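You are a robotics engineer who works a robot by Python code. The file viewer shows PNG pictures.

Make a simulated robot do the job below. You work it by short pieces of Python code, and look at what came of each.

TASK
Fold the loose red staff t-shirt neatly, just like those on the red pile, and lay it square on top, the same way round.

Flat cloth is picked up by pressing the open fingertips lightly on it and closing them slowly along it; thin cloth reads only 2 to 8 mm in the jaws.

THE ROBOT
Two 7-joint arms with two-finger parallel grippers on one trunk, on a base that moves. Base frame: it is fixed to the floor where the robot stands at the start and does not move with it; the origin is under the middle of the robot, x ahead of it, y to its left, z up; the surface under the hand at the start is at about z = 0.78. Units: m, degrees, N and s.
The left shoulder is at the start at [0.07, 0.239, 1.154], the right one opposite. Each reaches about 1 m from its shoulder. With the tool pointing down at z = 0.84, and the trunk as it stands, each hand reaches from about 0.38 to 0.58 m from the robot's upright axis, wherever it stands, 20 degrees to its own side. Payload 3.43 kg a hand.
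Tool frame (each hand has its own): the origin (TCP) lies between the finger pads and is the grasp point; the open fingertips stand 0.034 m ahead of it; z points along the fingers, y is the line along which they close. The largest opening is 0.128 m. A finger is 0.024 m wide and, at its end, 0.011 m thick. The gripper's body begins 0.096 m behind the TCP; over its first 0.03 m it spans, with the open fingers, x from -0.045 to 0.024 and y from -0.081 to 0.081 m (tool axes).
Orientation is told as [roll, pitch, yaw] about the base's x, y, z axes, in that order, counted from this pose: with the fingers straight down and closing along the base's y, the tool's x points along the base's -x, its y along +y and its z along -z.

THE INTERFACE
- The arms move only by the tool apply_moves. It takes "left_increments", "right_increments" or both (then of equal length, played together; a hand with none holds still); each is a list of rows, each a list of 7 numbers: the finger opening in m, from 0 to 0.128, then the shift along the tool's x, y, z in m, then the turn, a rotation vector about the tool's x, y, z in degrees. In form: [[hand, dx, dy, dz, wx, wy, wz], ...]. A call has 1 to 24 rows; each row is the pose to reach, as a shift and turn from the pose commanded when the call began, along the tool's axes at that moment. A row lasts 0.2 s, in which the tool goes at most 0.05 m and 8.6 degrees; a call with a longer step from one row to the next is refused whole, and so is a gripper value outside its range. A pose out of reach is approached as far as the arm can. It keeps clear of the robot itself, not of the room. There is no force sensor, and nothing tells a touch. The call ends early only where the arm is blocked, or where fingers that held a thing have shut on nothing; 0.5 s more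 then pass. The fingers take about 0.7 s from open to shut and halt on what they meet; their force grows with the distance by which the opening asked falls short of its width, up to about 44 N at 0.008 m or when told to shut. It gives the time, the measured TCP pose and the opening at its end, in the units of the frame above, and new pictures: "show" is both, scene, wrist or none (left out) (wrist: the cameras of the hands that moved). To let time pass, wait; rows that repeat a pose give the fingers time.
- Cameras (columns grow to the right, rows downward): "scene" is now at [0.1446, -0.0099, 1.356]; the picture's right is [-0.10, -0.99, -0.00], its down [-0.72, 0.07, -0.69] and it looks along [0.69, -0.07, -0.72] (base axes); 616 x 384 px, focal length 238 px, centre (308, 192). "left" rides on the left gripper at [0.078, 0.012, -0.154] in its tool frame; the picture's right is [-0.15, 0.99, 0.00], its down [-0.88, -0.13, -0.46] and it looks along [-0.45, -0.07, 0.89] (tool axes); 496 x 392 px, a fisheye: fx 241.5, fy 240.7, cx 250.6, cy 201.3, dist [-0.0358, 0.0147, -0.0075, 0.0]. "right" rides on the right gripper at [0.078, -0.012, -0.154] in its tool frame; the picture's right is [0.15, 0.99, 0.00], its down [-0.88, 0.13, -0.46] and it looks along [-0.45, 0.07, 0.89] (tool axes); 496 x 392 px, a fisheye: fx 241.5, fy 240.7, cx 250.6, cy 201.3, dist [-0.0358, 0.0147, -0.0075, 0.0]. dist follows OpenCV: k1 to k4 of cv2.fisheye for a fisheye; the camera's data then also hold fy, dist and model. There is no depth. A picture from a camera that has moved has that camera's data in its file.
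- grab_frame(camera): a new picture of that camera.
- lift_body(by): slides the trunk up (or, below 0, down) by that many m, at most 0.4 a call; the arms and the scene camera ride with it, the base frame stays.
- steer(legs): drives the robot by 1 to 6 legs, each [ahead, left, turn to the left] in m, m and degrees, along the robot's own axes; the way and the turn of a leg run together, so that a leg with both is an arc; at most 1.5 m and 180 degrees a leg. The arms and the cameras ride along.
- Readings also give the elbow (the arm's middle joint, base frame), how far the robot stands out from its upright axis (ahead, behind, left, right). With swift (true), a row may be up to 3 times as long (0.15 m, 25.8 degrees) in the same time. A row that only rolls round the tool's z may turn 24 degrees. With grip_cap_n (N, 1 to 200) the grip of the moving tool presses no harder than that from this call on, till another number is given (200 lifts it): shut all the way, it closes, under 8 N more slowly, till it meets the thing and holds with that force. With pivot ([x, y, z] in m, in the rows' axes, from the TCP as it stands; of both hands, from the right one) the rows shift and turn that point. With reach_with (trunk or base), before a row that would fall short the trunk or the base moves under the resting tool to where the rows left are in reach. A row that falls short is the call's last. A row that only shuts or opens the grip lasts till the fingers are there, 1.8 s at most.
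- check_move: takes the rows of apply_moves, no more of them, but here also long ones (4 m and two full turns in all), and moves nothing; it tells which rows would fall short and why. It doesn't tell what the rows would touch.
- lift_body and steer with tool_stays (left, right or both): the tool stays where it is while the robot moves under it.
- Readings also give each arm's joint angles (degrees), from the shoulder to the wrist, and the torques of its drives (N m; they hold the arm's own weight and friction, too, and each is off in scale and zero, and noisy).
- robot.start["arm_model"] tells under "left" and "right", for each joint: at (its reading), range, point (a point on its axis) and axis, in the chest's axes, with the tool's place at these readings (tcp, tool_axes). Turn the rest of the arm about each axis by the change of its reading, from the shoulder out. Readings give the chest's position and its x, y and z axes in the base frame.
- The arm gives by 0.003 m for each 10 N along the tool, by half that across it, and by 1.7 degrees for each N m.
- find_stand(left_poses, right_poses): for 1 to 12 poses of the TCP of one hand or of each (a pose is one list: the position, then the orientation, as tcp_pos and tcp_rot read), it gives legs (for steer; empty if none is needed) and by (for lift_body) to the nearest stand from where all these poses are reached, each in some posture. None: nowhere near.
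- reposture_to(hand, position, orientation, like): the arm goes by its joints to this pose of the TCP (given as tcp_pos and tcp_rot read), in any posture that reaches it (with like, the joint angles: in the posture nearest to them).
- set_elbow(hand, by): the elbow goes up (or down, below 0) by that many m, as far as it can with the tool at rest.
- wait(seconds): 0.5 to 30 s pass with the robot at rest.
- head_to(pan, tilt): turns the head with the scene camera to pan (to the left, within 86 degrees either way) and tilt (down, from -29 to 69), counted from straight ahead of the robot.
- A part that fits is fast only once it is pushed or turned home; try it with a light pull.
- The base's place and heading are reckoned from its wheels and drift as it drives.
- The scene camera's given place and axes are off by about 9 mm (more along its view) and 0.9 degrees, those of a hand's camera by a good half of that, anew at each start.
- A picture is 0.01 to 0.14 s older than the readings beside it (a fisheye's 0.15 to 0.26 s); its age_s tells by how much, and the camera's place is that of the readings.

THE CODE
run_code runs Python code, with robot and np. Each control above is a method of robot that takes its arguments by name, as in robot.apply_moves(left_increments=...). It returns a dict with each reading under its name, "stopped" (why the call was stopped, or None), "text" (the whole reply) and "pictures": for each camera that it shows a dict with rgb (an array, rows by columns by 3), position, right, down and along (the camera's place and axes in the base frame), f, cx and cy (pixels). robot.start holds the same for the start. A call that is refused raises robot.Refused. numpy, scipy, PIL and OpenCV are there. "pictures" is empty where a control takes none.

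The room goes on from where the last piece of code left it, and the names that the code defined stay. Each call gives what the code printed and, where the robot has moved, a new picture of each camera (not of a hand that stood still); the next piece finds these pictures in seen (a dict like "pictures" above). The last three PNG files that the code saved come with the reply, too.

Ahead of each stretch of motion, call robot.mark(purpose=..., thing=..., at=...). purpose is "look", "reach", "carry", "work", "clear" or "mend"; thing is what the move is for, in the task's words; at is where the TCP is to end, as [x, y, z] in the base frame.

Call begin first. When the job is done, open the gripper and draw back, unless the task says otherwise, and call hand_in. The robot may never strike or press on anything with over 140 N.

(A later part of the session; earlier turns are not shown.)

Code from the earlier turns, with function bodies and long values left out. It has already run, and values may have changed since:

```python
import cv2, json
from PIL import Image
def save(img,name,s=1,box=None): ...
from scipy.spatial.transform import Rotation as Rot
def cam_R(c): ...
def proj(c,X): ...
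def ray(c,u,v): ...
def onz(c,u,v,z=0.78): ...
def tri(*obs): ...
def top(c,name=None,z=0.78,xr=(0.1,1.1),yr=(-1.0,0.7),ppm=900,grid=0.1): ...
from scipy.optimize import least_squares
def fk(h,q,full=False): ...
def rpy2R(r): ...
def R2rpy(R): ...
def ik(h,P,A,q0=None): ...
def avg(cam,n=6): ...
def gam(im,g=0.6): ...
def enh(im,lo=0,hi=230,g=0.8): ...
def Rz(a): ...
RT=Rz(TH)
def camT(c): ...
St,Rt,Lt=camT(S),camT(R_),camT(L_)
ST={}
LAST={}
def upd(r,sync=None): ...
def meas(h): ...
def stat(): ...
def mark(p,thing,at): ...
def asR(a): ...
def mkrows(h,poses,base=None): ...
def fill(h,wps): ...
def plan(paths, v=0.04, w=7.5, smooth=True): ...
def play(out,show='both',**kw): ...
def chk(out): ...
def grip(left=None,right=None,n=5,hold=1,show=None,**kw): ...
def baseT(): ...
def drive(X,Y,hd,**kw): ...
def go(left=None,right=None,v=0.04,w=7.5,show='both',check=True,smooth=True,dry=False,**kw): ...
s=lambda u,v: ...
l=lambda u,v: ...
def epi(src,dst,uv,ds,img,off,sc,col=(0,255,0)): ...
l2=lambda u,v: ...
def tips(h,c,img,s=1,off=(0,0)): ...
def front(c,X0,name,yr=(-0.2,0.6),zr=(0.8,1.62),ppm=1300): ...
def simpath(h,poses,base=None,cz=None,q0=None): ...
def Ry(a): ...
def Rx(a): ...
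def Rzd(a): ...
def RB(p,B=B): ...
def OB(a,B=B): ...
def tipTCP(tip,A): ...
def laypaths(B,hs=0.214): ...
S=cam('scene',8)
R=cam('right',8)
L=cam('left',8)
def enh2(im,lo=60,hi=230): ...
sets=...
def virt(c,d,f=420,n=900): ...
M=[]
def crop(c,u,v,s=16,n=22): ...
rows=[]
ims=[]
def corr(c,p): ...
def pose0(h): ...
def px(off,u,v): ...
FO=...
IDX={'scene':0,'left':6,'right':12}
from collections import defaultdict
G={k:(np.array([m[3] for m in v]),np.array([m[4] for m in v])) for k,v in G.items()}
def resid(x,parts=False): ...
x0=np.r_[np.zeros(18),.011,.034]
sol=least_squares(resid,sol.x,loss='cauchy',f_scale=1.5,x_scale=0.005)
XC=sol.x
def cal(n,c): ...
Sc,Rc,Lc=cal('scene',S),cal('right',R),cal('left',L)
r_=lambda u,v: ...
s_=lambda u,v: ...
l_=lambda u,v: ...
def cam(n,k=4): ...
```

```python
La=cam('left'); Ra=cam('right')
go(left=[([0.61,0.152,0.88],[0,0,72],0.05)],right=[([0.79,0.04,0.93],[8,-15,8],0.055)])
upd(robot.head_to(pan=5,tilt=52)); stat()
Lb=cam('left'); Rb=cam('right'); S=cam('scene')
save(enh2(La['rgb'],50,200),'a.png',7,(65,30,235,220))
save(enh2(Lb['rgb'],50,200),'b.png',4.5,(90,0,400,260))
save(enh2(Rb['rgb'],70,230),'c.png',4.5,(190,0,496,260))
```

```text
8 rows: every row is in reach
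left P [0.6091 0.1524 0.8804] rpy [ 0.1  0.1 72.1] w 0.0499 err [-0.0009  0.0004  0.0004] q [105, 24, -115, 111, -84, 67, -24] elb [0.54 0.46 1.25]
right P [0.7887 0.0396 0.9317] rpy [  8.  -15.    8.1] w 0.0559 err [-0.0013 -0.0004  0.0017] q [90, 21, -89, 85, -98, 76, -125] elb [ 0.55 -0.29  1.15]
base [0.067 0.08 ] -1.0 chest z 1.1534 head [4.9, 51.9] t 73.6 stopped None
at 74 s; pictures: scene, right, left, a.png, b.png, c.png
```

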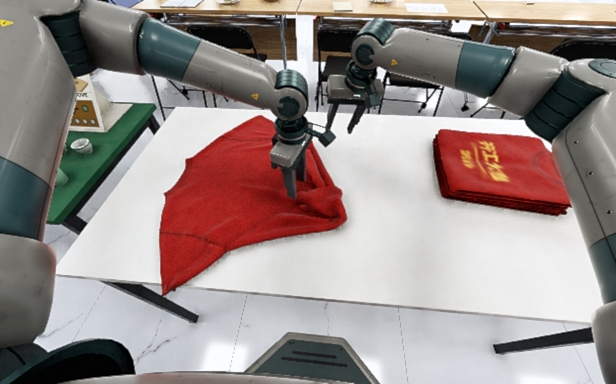

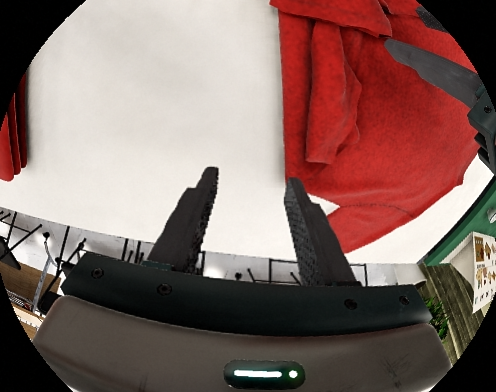

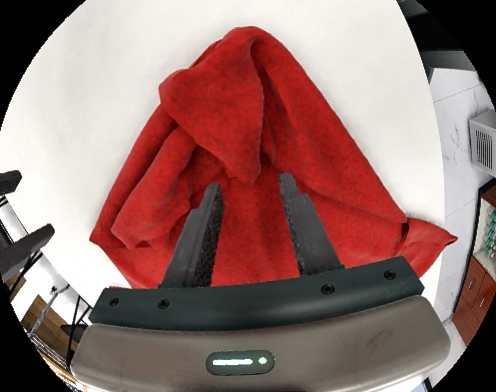

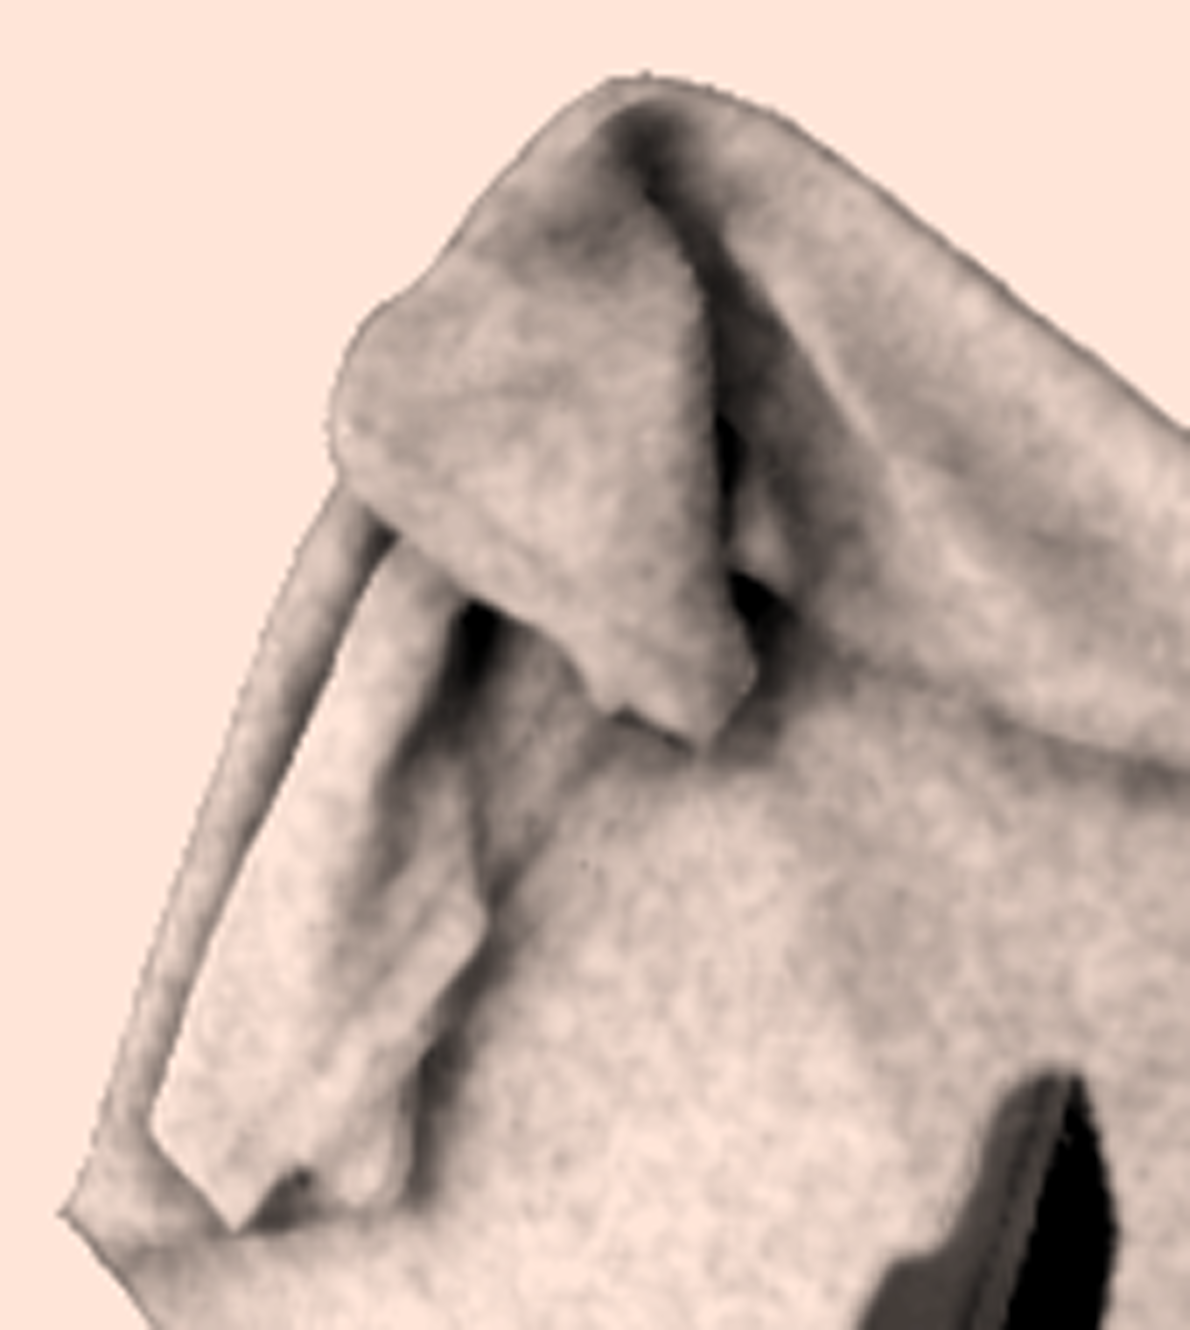

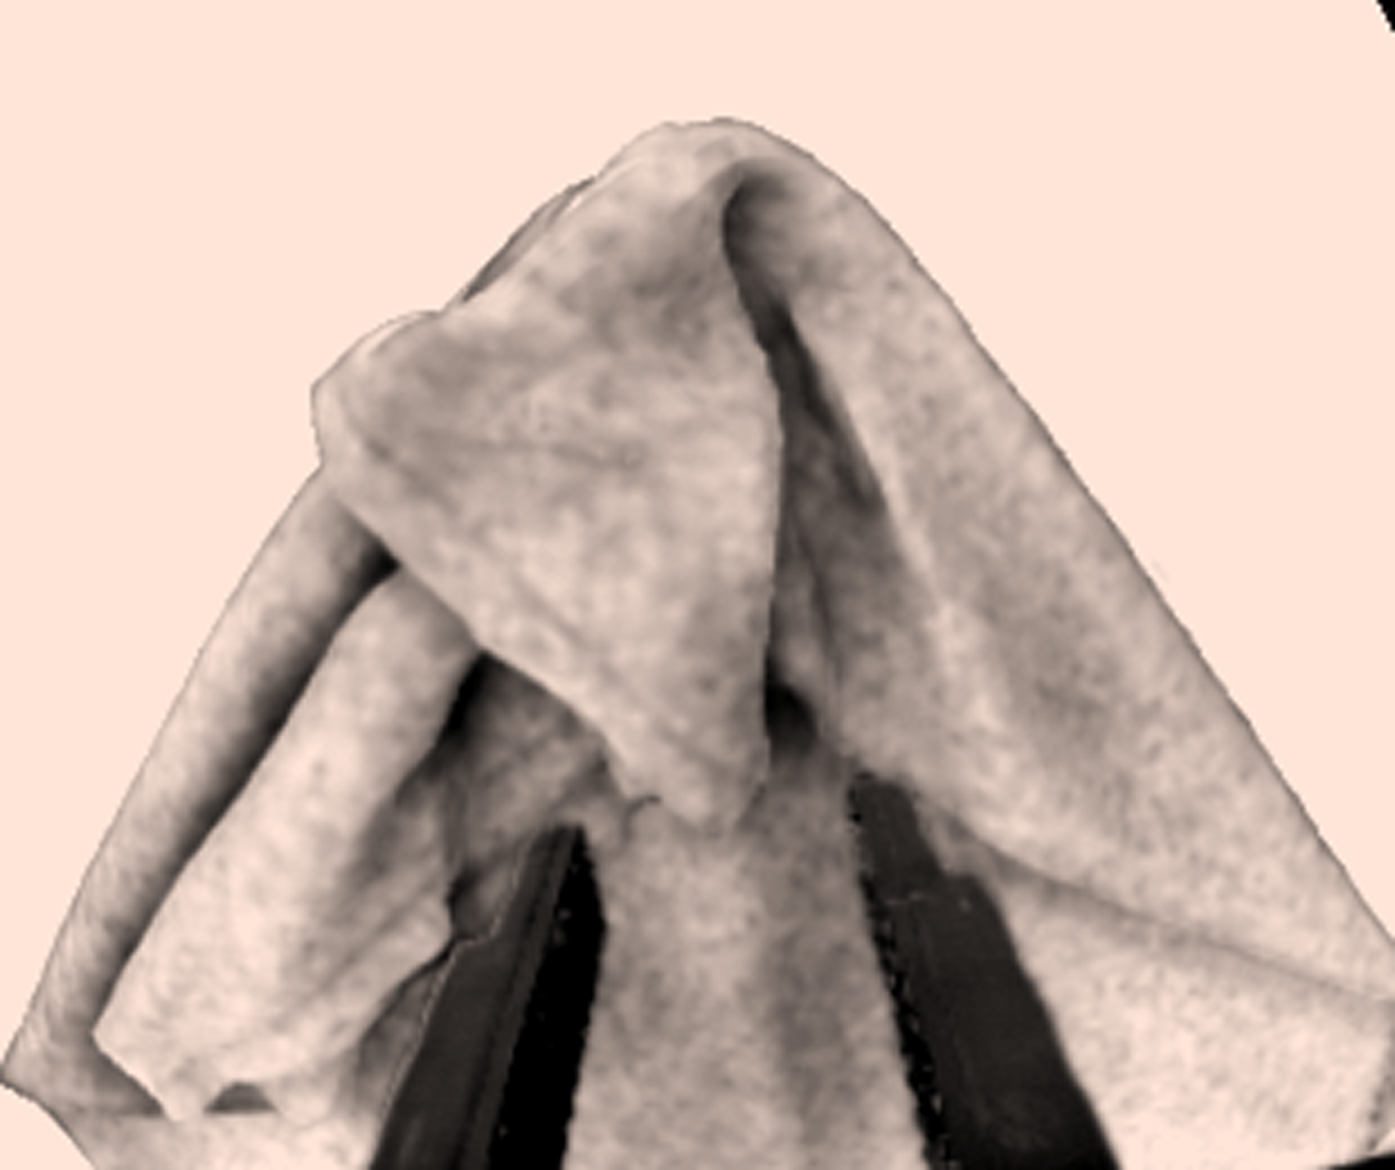

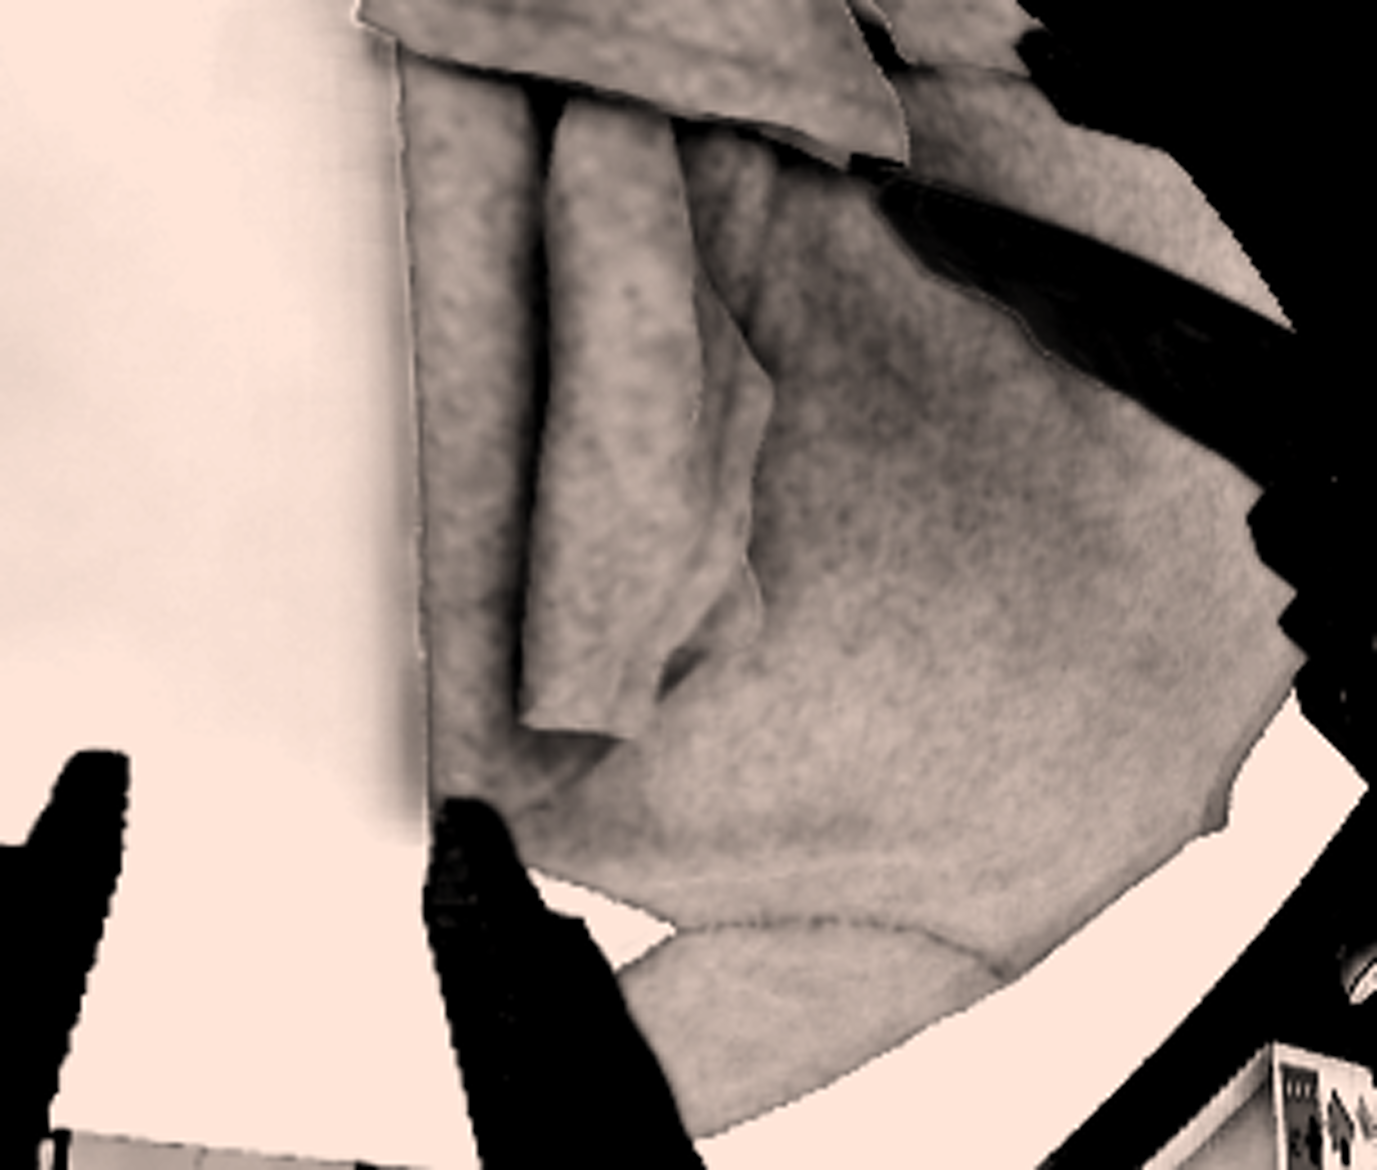

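```python
la=lambda u,v:(La,65+u/7-.43,30+v/7-.43); lb=lambda u,v:(Lb,90+u/4.5-.39,v/4.5-.39); rb=lambda u,v:(Rb,190+u/4.5-.39,v/4.5-.39)
print('near corner',tri(la(703,750),lb(715,830),rb(908,162)))
print('near c2',tri(la(605,712),lb(632,797),rb(848,167)))
print('near side',tri(la(757,668),lb(768,765)))
print('far corner',tri(la(235,1230),lb(178,1120),rb(640,742)))
print('far fold',tri(la(150,1130),lb(93,1035),rb(522,720)))
print('hem pt',tri(la(487,935),lb(450,935),rb(773,385)))
print('lobe',tri(la(360,1205),lb(300,1120),rb(755,645)))
ims=[top(c,z=0.80,xr=(0.53,0.88),yr=(0.0,0.25),ppm=2400,grid=0.025) for c in (Lb,Rb)]
Image.fromarray(gam(np.hstack(ims),0.7)).save('a.png')
```

```text
near corner (array([0.6171, 0.1641, 0.8031]), array([0.0015, 0.0013, 0.0008]))
near c2 (array([0.6292, 0.1449, 0.8093]), array([0.0007, 0.0008, 0.0002]))
near side (array([0.5996, 0.1564, 0.7953]), array([0.0001, 0.0001]))
far corner (array([0.8082, 0.1745, 0.8013]), array([0.0006, 0.0012, 0.0017]))
far fold (array([0.8141, 0.1365, 0.8002]), array([0.0003, 0.0006, 0.0003]))
hem pt (array([0.6937, 0.1626, 0.7931]), array([0.0002, 0.0007, 0.0005]))
lobe (array([0.7661, 0.1923, 0.8021]), array([0.0009, 0.0024, 0.0017]))
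at 74 s; pictures: a.png
```

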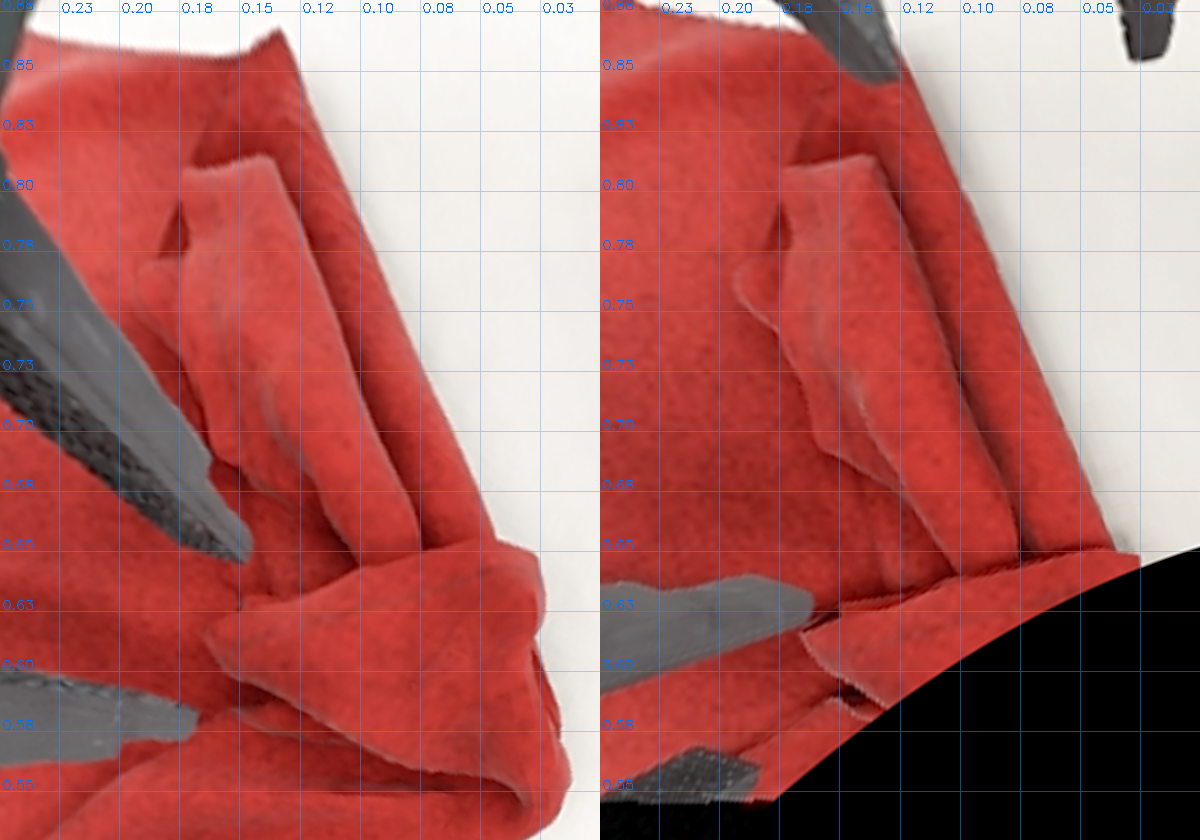

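```python
def at_tip(tip,a):
    A=asR(a); return (np.array(tip,float)-0.034*A[:,2],A)
mark('reach','near hem corner',[0.614,0.148,0.826])
go(left=[at_tip([0.614,0.148,0.82],[0,0,62])+(0.054,),at_tip([0.614,0.148,0.792],[0,0,62])+(0.054,)],v=[0.025,0.015],show=None)
grip(left=0.0,n=5,hold=1); print(ST['left_gripper_width'])
mark('work','near hem corner',[0.53,0.09,0.90])
go(left=[at_tip([0.605,0.135,0.83],[0,0,62]),at_tip([0.54,0.08,0.87],[0,0,55])],v=0.025); stat()
S=cam('scene'); Lc=cam('left'); Rc=cam('right')
save(gam(S['rgb'],0.7),'a.png',5,(150,90,400,300))
```

```text
4 rows: every row is in reach
0.0039
6 rows: every row is in reach
left P [0.5385 0.0799 0.9043] rpy [ 0.1  0.2 55. ] w 0.0039 err [-0.0015 -0.0001  0.0003] q [107, 15, -111, 118, -83, 68, -26] elb [0.55 0.4  1.26]
right P [0.789  0.0396 0.9317] rpy [  8.  -15.    8.1] w 0.0559 err [-0.001  -0.0004  0.0017] q [90, 21, -89, 85, -98, 76, -125] elb [ 0.55 -0.29  1.15]
base [0.067 0.08 ] -1.0 chest z 1.1547 head [4.9, 51.9] t 80.5 stopped None
at 81 s; pictures: scene, left, a.png
```

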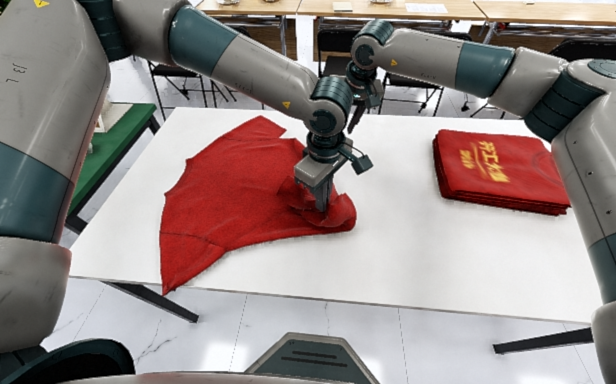

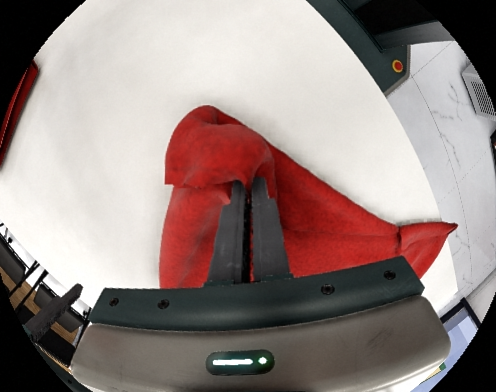

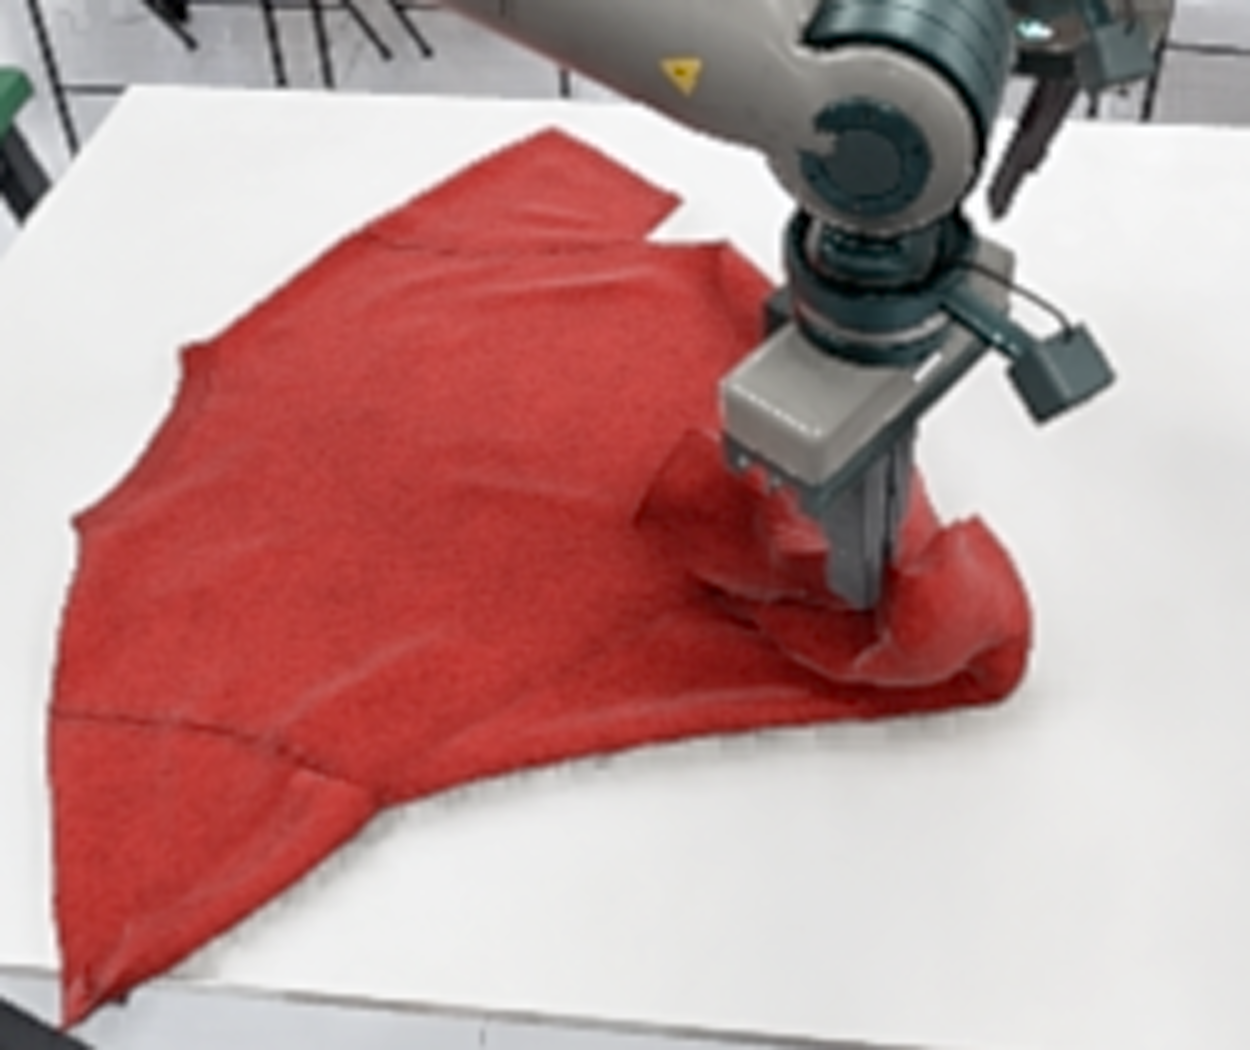

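```python
ims=[top(c,z=0.80,xr=(0.53,0.88),yr=(0.0,0.25),ppm=2400,grid=0.025) for c in (Rb,Rc)]
Image.fromarray(gam(np.hstack(ims),0.7)).save('a.png')
go(right=[at_tip([0.785,0.145,0.85],[2,-18,15])+(0.055,),at_tip([0.797,0.155,0.794],[0,-18,15])+(0.055,)],dry=True)
```

```text
5 rows: every row is in reach
at 81 s; pictures: scene, a.png
```

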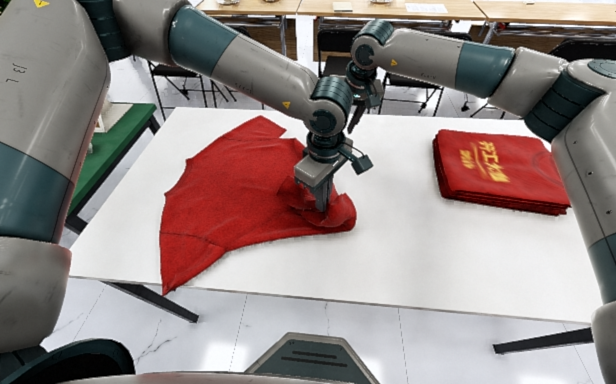

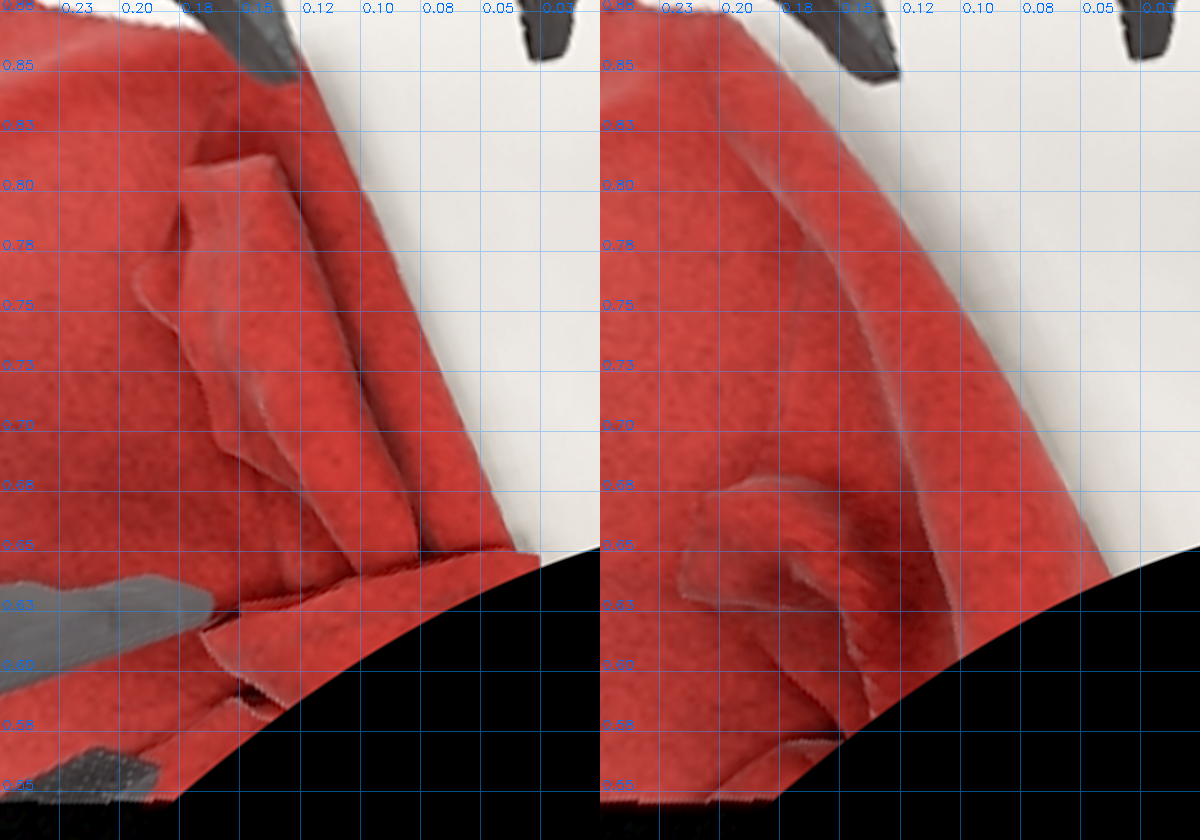

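```python
S=cam('scene',8); Lc=cam('left',8); Rc=cam('right',8)
save(enh2(S['rgb'],30,190),'a.png',11,(255,130,370,245))
save(enh2(Lc['rgb'],40,200),'b.png',6,(140,95,350,295))
save(enh2(Rc['rgb'],50,220),'c.png',5,(260,0,496,230))
```

```text
at 81 s; pictures: a.png, b.png, c.png
```

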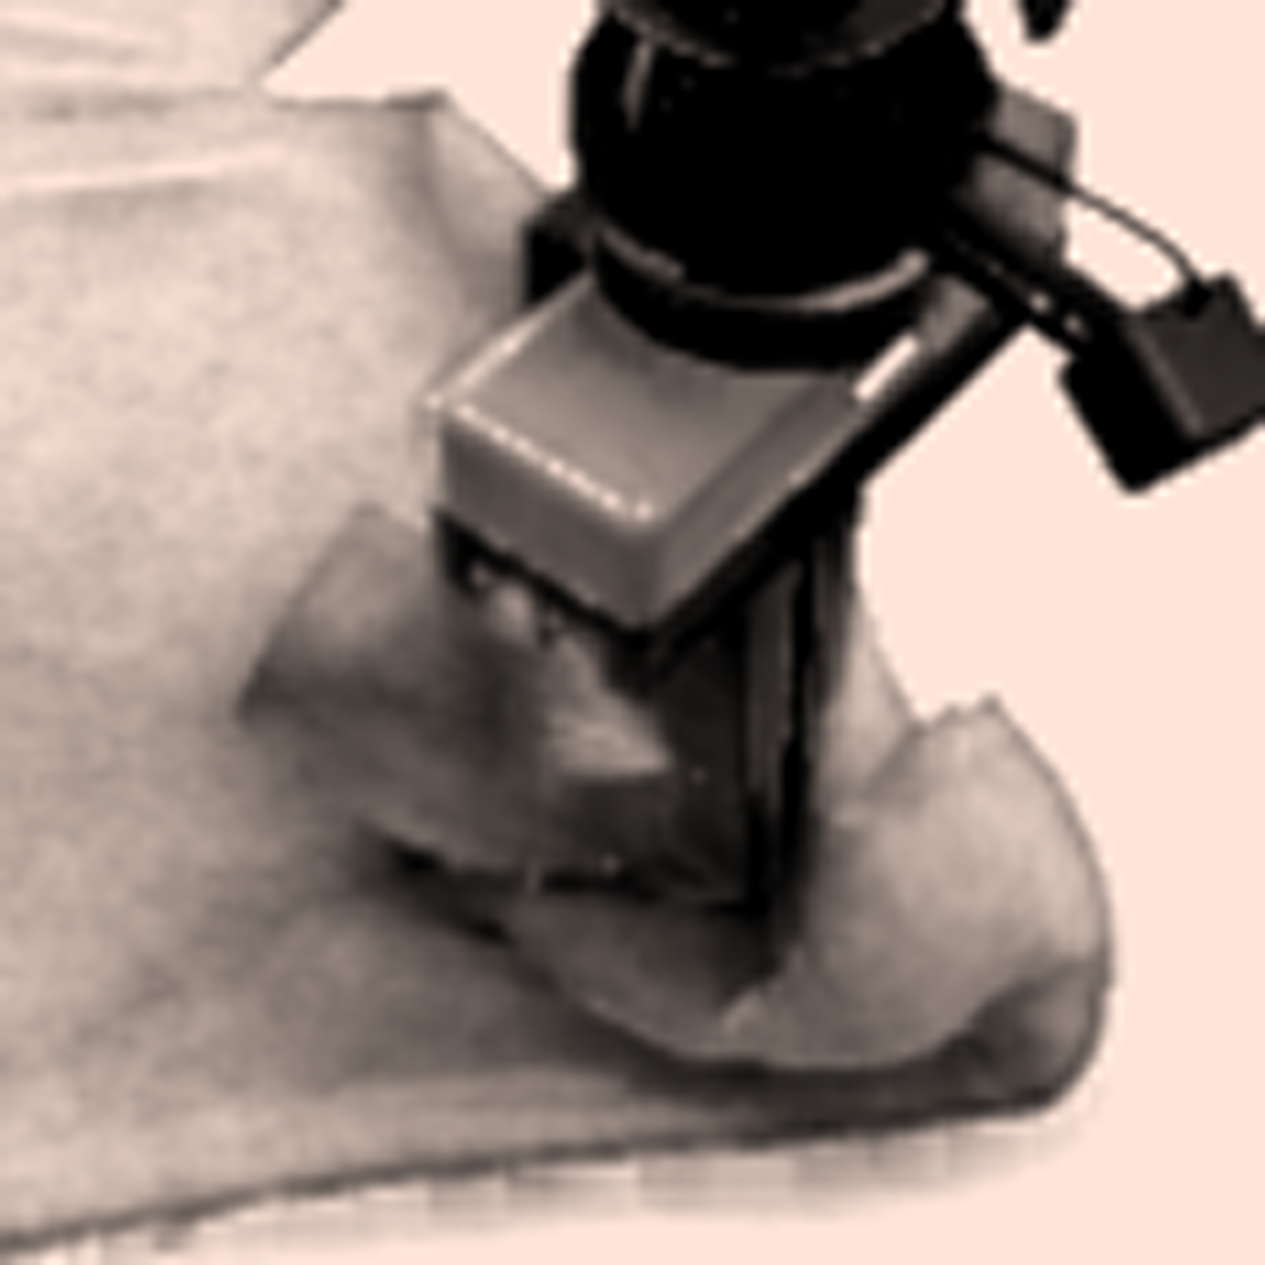

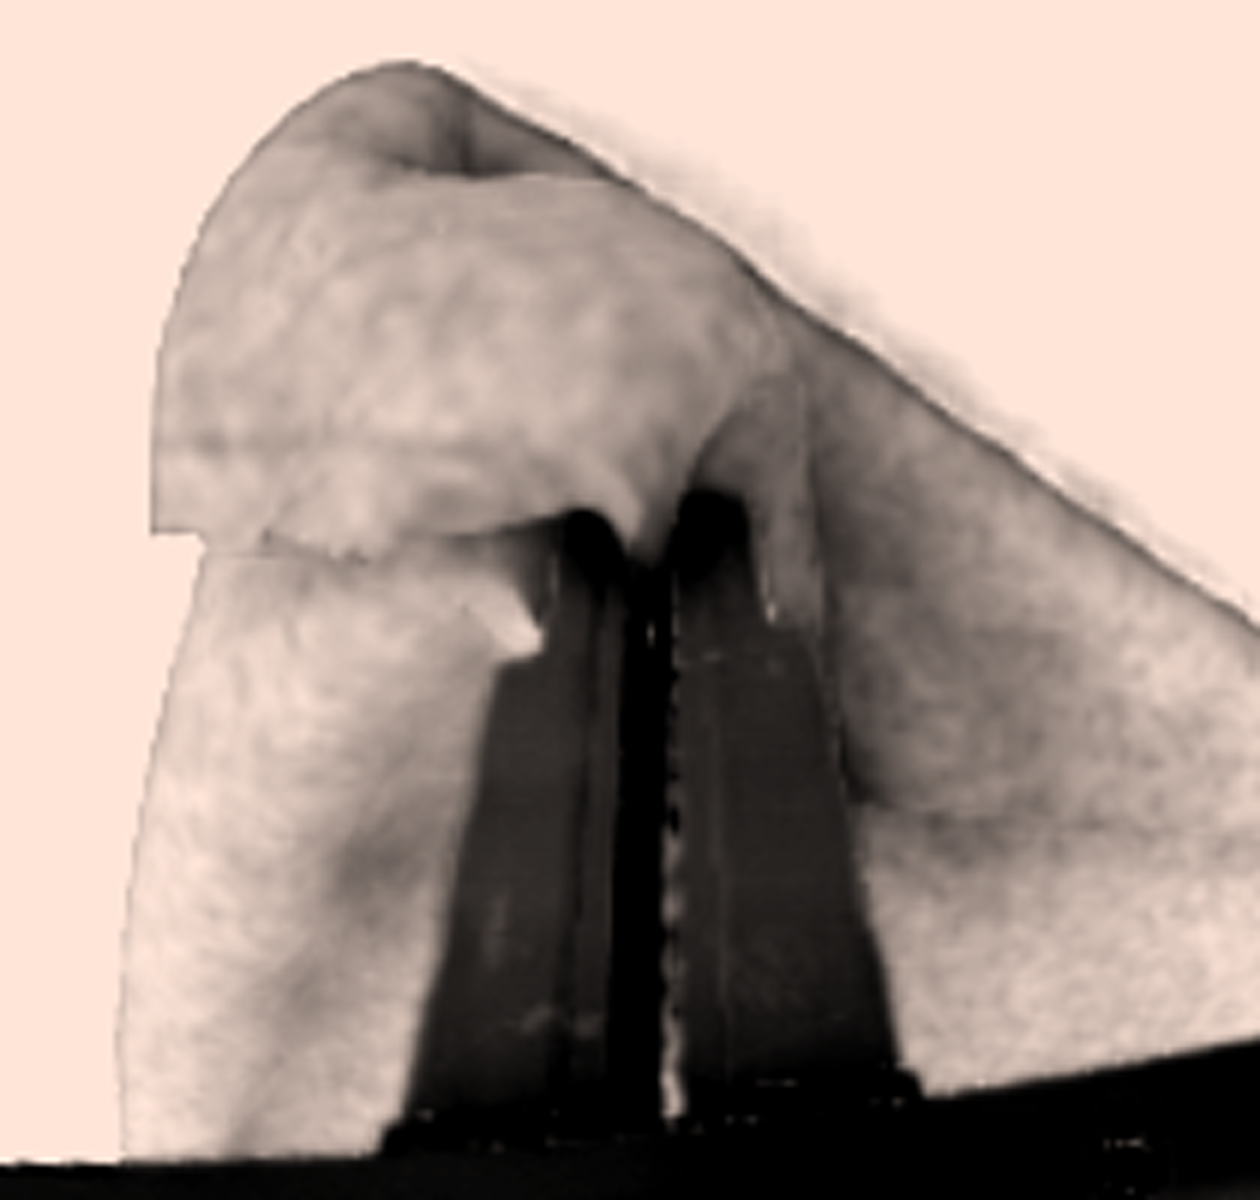

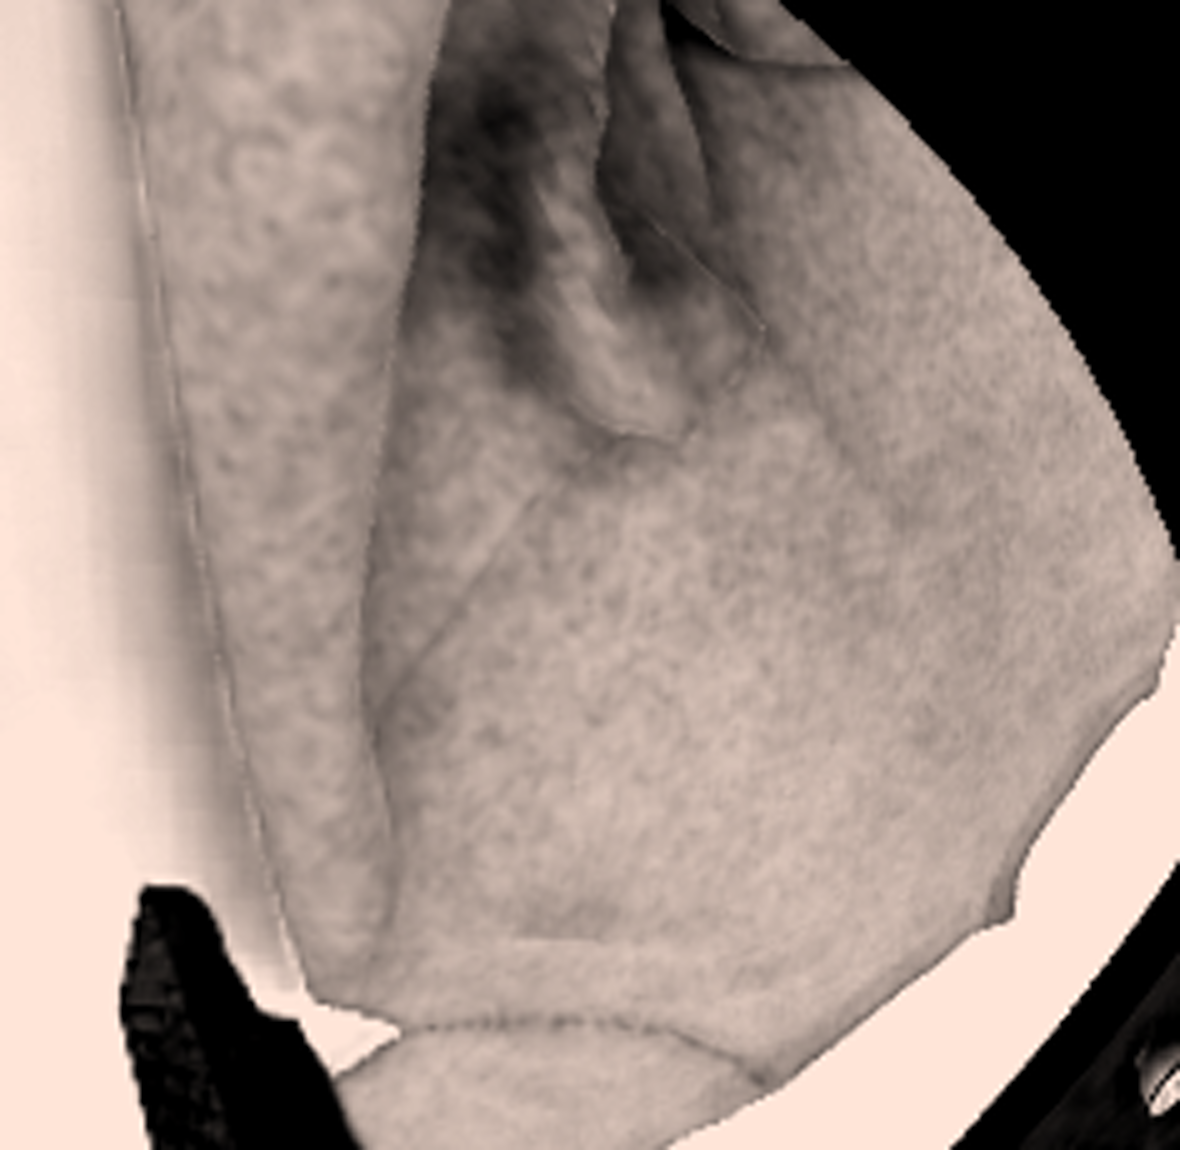

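```python
mark('work','hem of the t-shirt',[0.53,-0.05,0.85])
go(left=[at_tip([0.535,0.01,0.875],[0,0,55]),at_tip([0.53,-0.055,0.82],[0,0,55])],v=0.025); stat()
S=cam('scene',6); Lc=cam('left',6); Rc=cam('right',6)
save(gam(S['rgb'],0.7),'a.png',5,(150,90,440,300))
save(enh2(Rc['rgb'],50,220),'c.png',4,(150,0,496,260))
```

```text
7 rows: every row is in reach
left P [ 0.5295 -0.0555  0.8547] rpy [-0.1 -0.2 55.1] w 0.0039 err [-0.0005 -0.0005  0.0007] q [101, -4, -111, 102, -84, 67, -22] elb [0.56 0.26 1.22]
right P [0.7889 0.039  0.9317] rpy [  8.  -15.    8.1] w 0.0559 err [-0.0011 -0.001   0.0017] q [90, 21, -89, 85, -98, 76, -125] elb [ 0.55 -0.29  1.15]
base [0.067 0.08 ] -1.0 chest z 1.1531 head [4.9, 51.9] t 83.6 stopped None
at 85 s; pictures: scene, left, a.png, c.png
```

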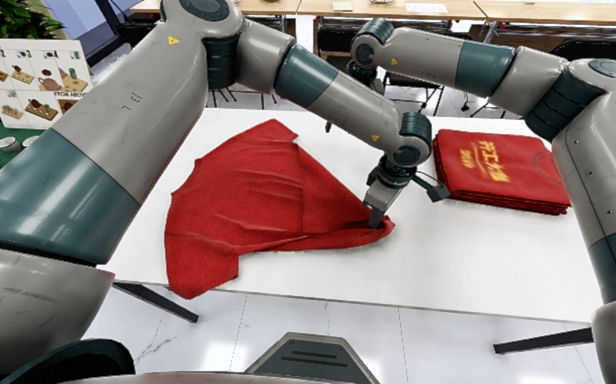

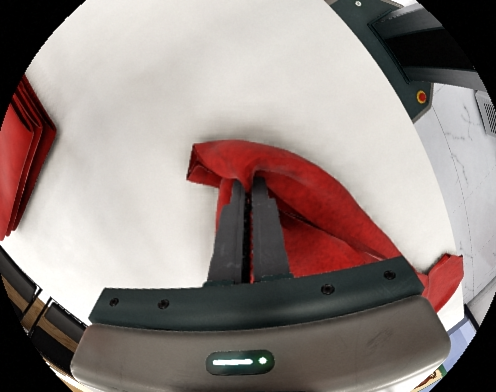

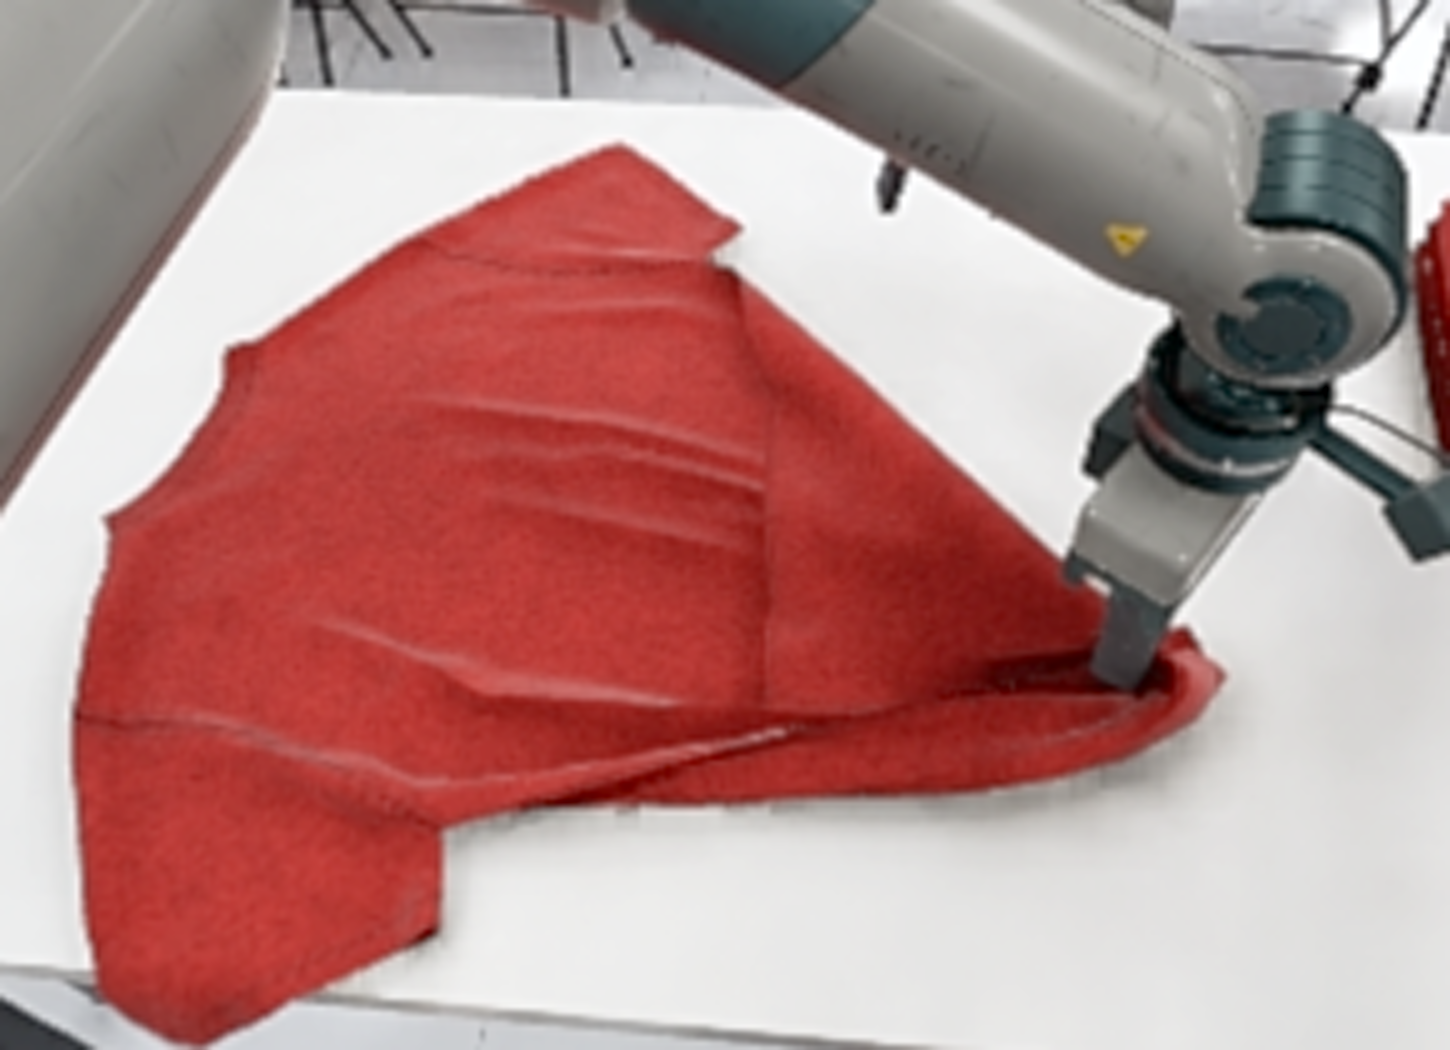

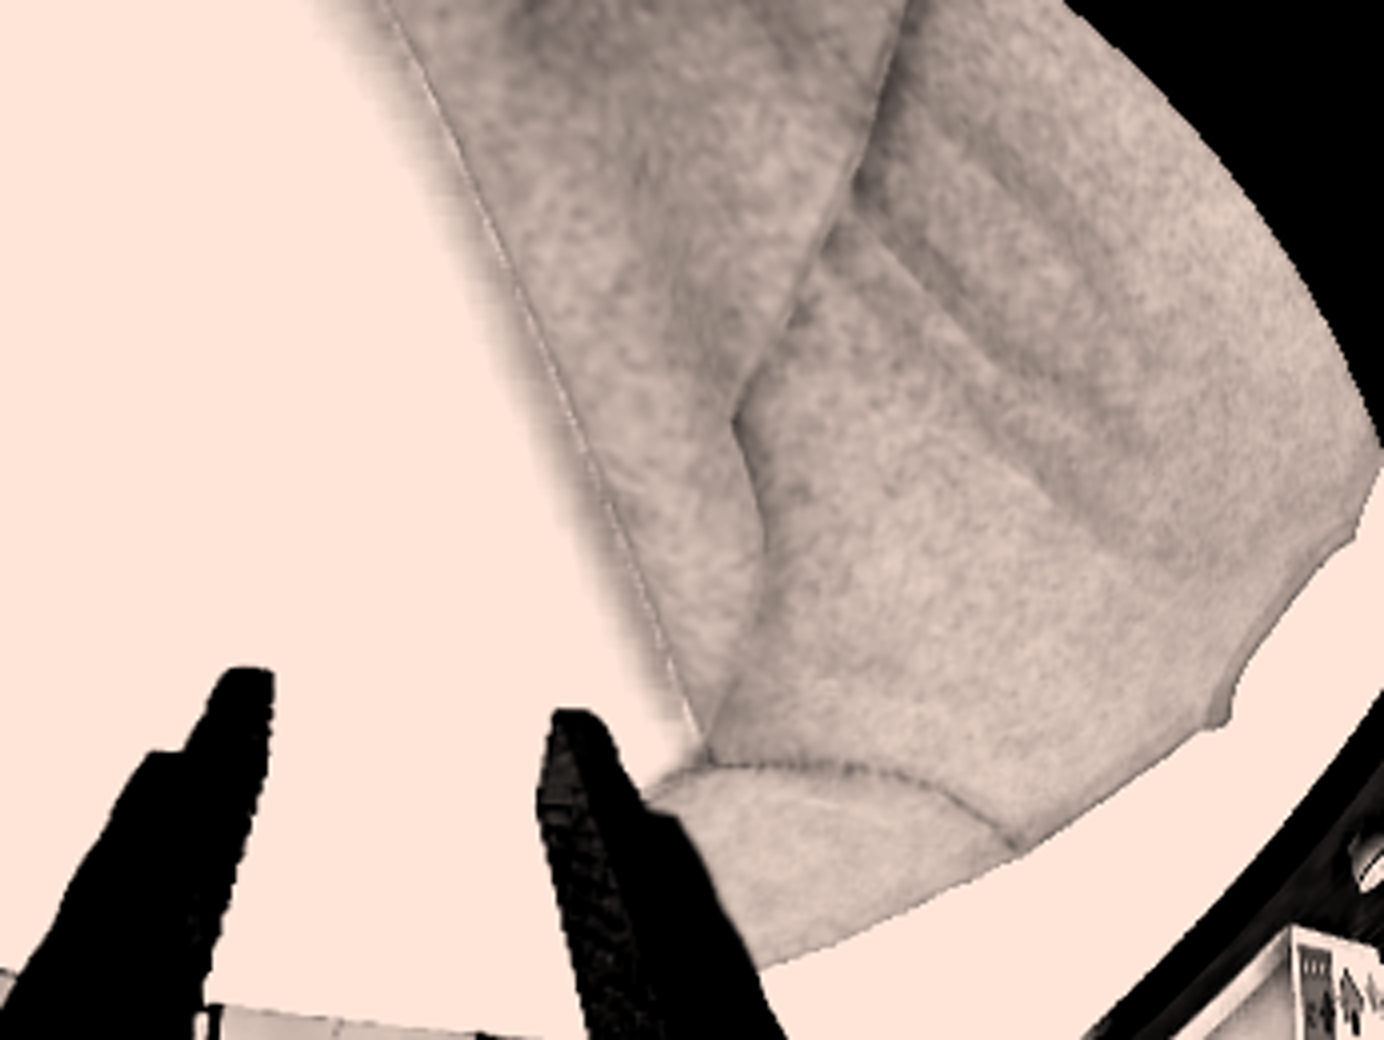

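```python
Ld=Lc
mark('mend','hem of the t-shirt',[0.50,0.02,0.97])
go(left=[at_tip([0.515,-0.055,0.797],[0,0,55])],v=0.02,show=None)
grip(left=0.035,n=2,hold=1)
go(left=[at_tip([0.515,-0.055,0.84],[0,0,55]),at_tip([0.50,0.04,0.93],[0,0,60])+(0.05,)],right=[([0.78,0.03,0.94],),([0.75,-0.02,0.98],[8,-5,30])],v=0.035); stat()
S=cam('scene',6); Lc=cam('left',6); Rc=cam('right',6)
save(enh2(S['rgb'],40,190),'a.png',7,(230,130,420,290))
save(enh2(Lc['rgb'],40,200),'b.png',4,(90,0,440,290))
save(enh2(Rc['rgb'],50,220),'c.png',4,(150,0,496,260))
```

```text
2 rows: every row is in reach
5 rows: every row is in reach
left P [0.4985 0.0402 0.9653] rpy [-0.2 -0.1 60.1] w 0.0499 err [-0.0015  0.0002  0.0013] q [112, 10, -105, 120, -76, 71, -15] elb [0.54 0.36 1.31]
right P [ 0.7491 -0.0205  0.9822] rpy [ 8.1 -5.1 30.3] w 0.0559 err [-0.0009 -0.0005  0.0022] q [93, 26, -85, 84, -83, 88, -153] elb [ 0.53 -0.32  1.18]
base [0.067 0.08 ] -1.0 chest z 1.1548 head [4.9, 51.9] t 93.9 stopped None
at 94 s; pictures: scene, right, left, a.png, b.png, c.png
```

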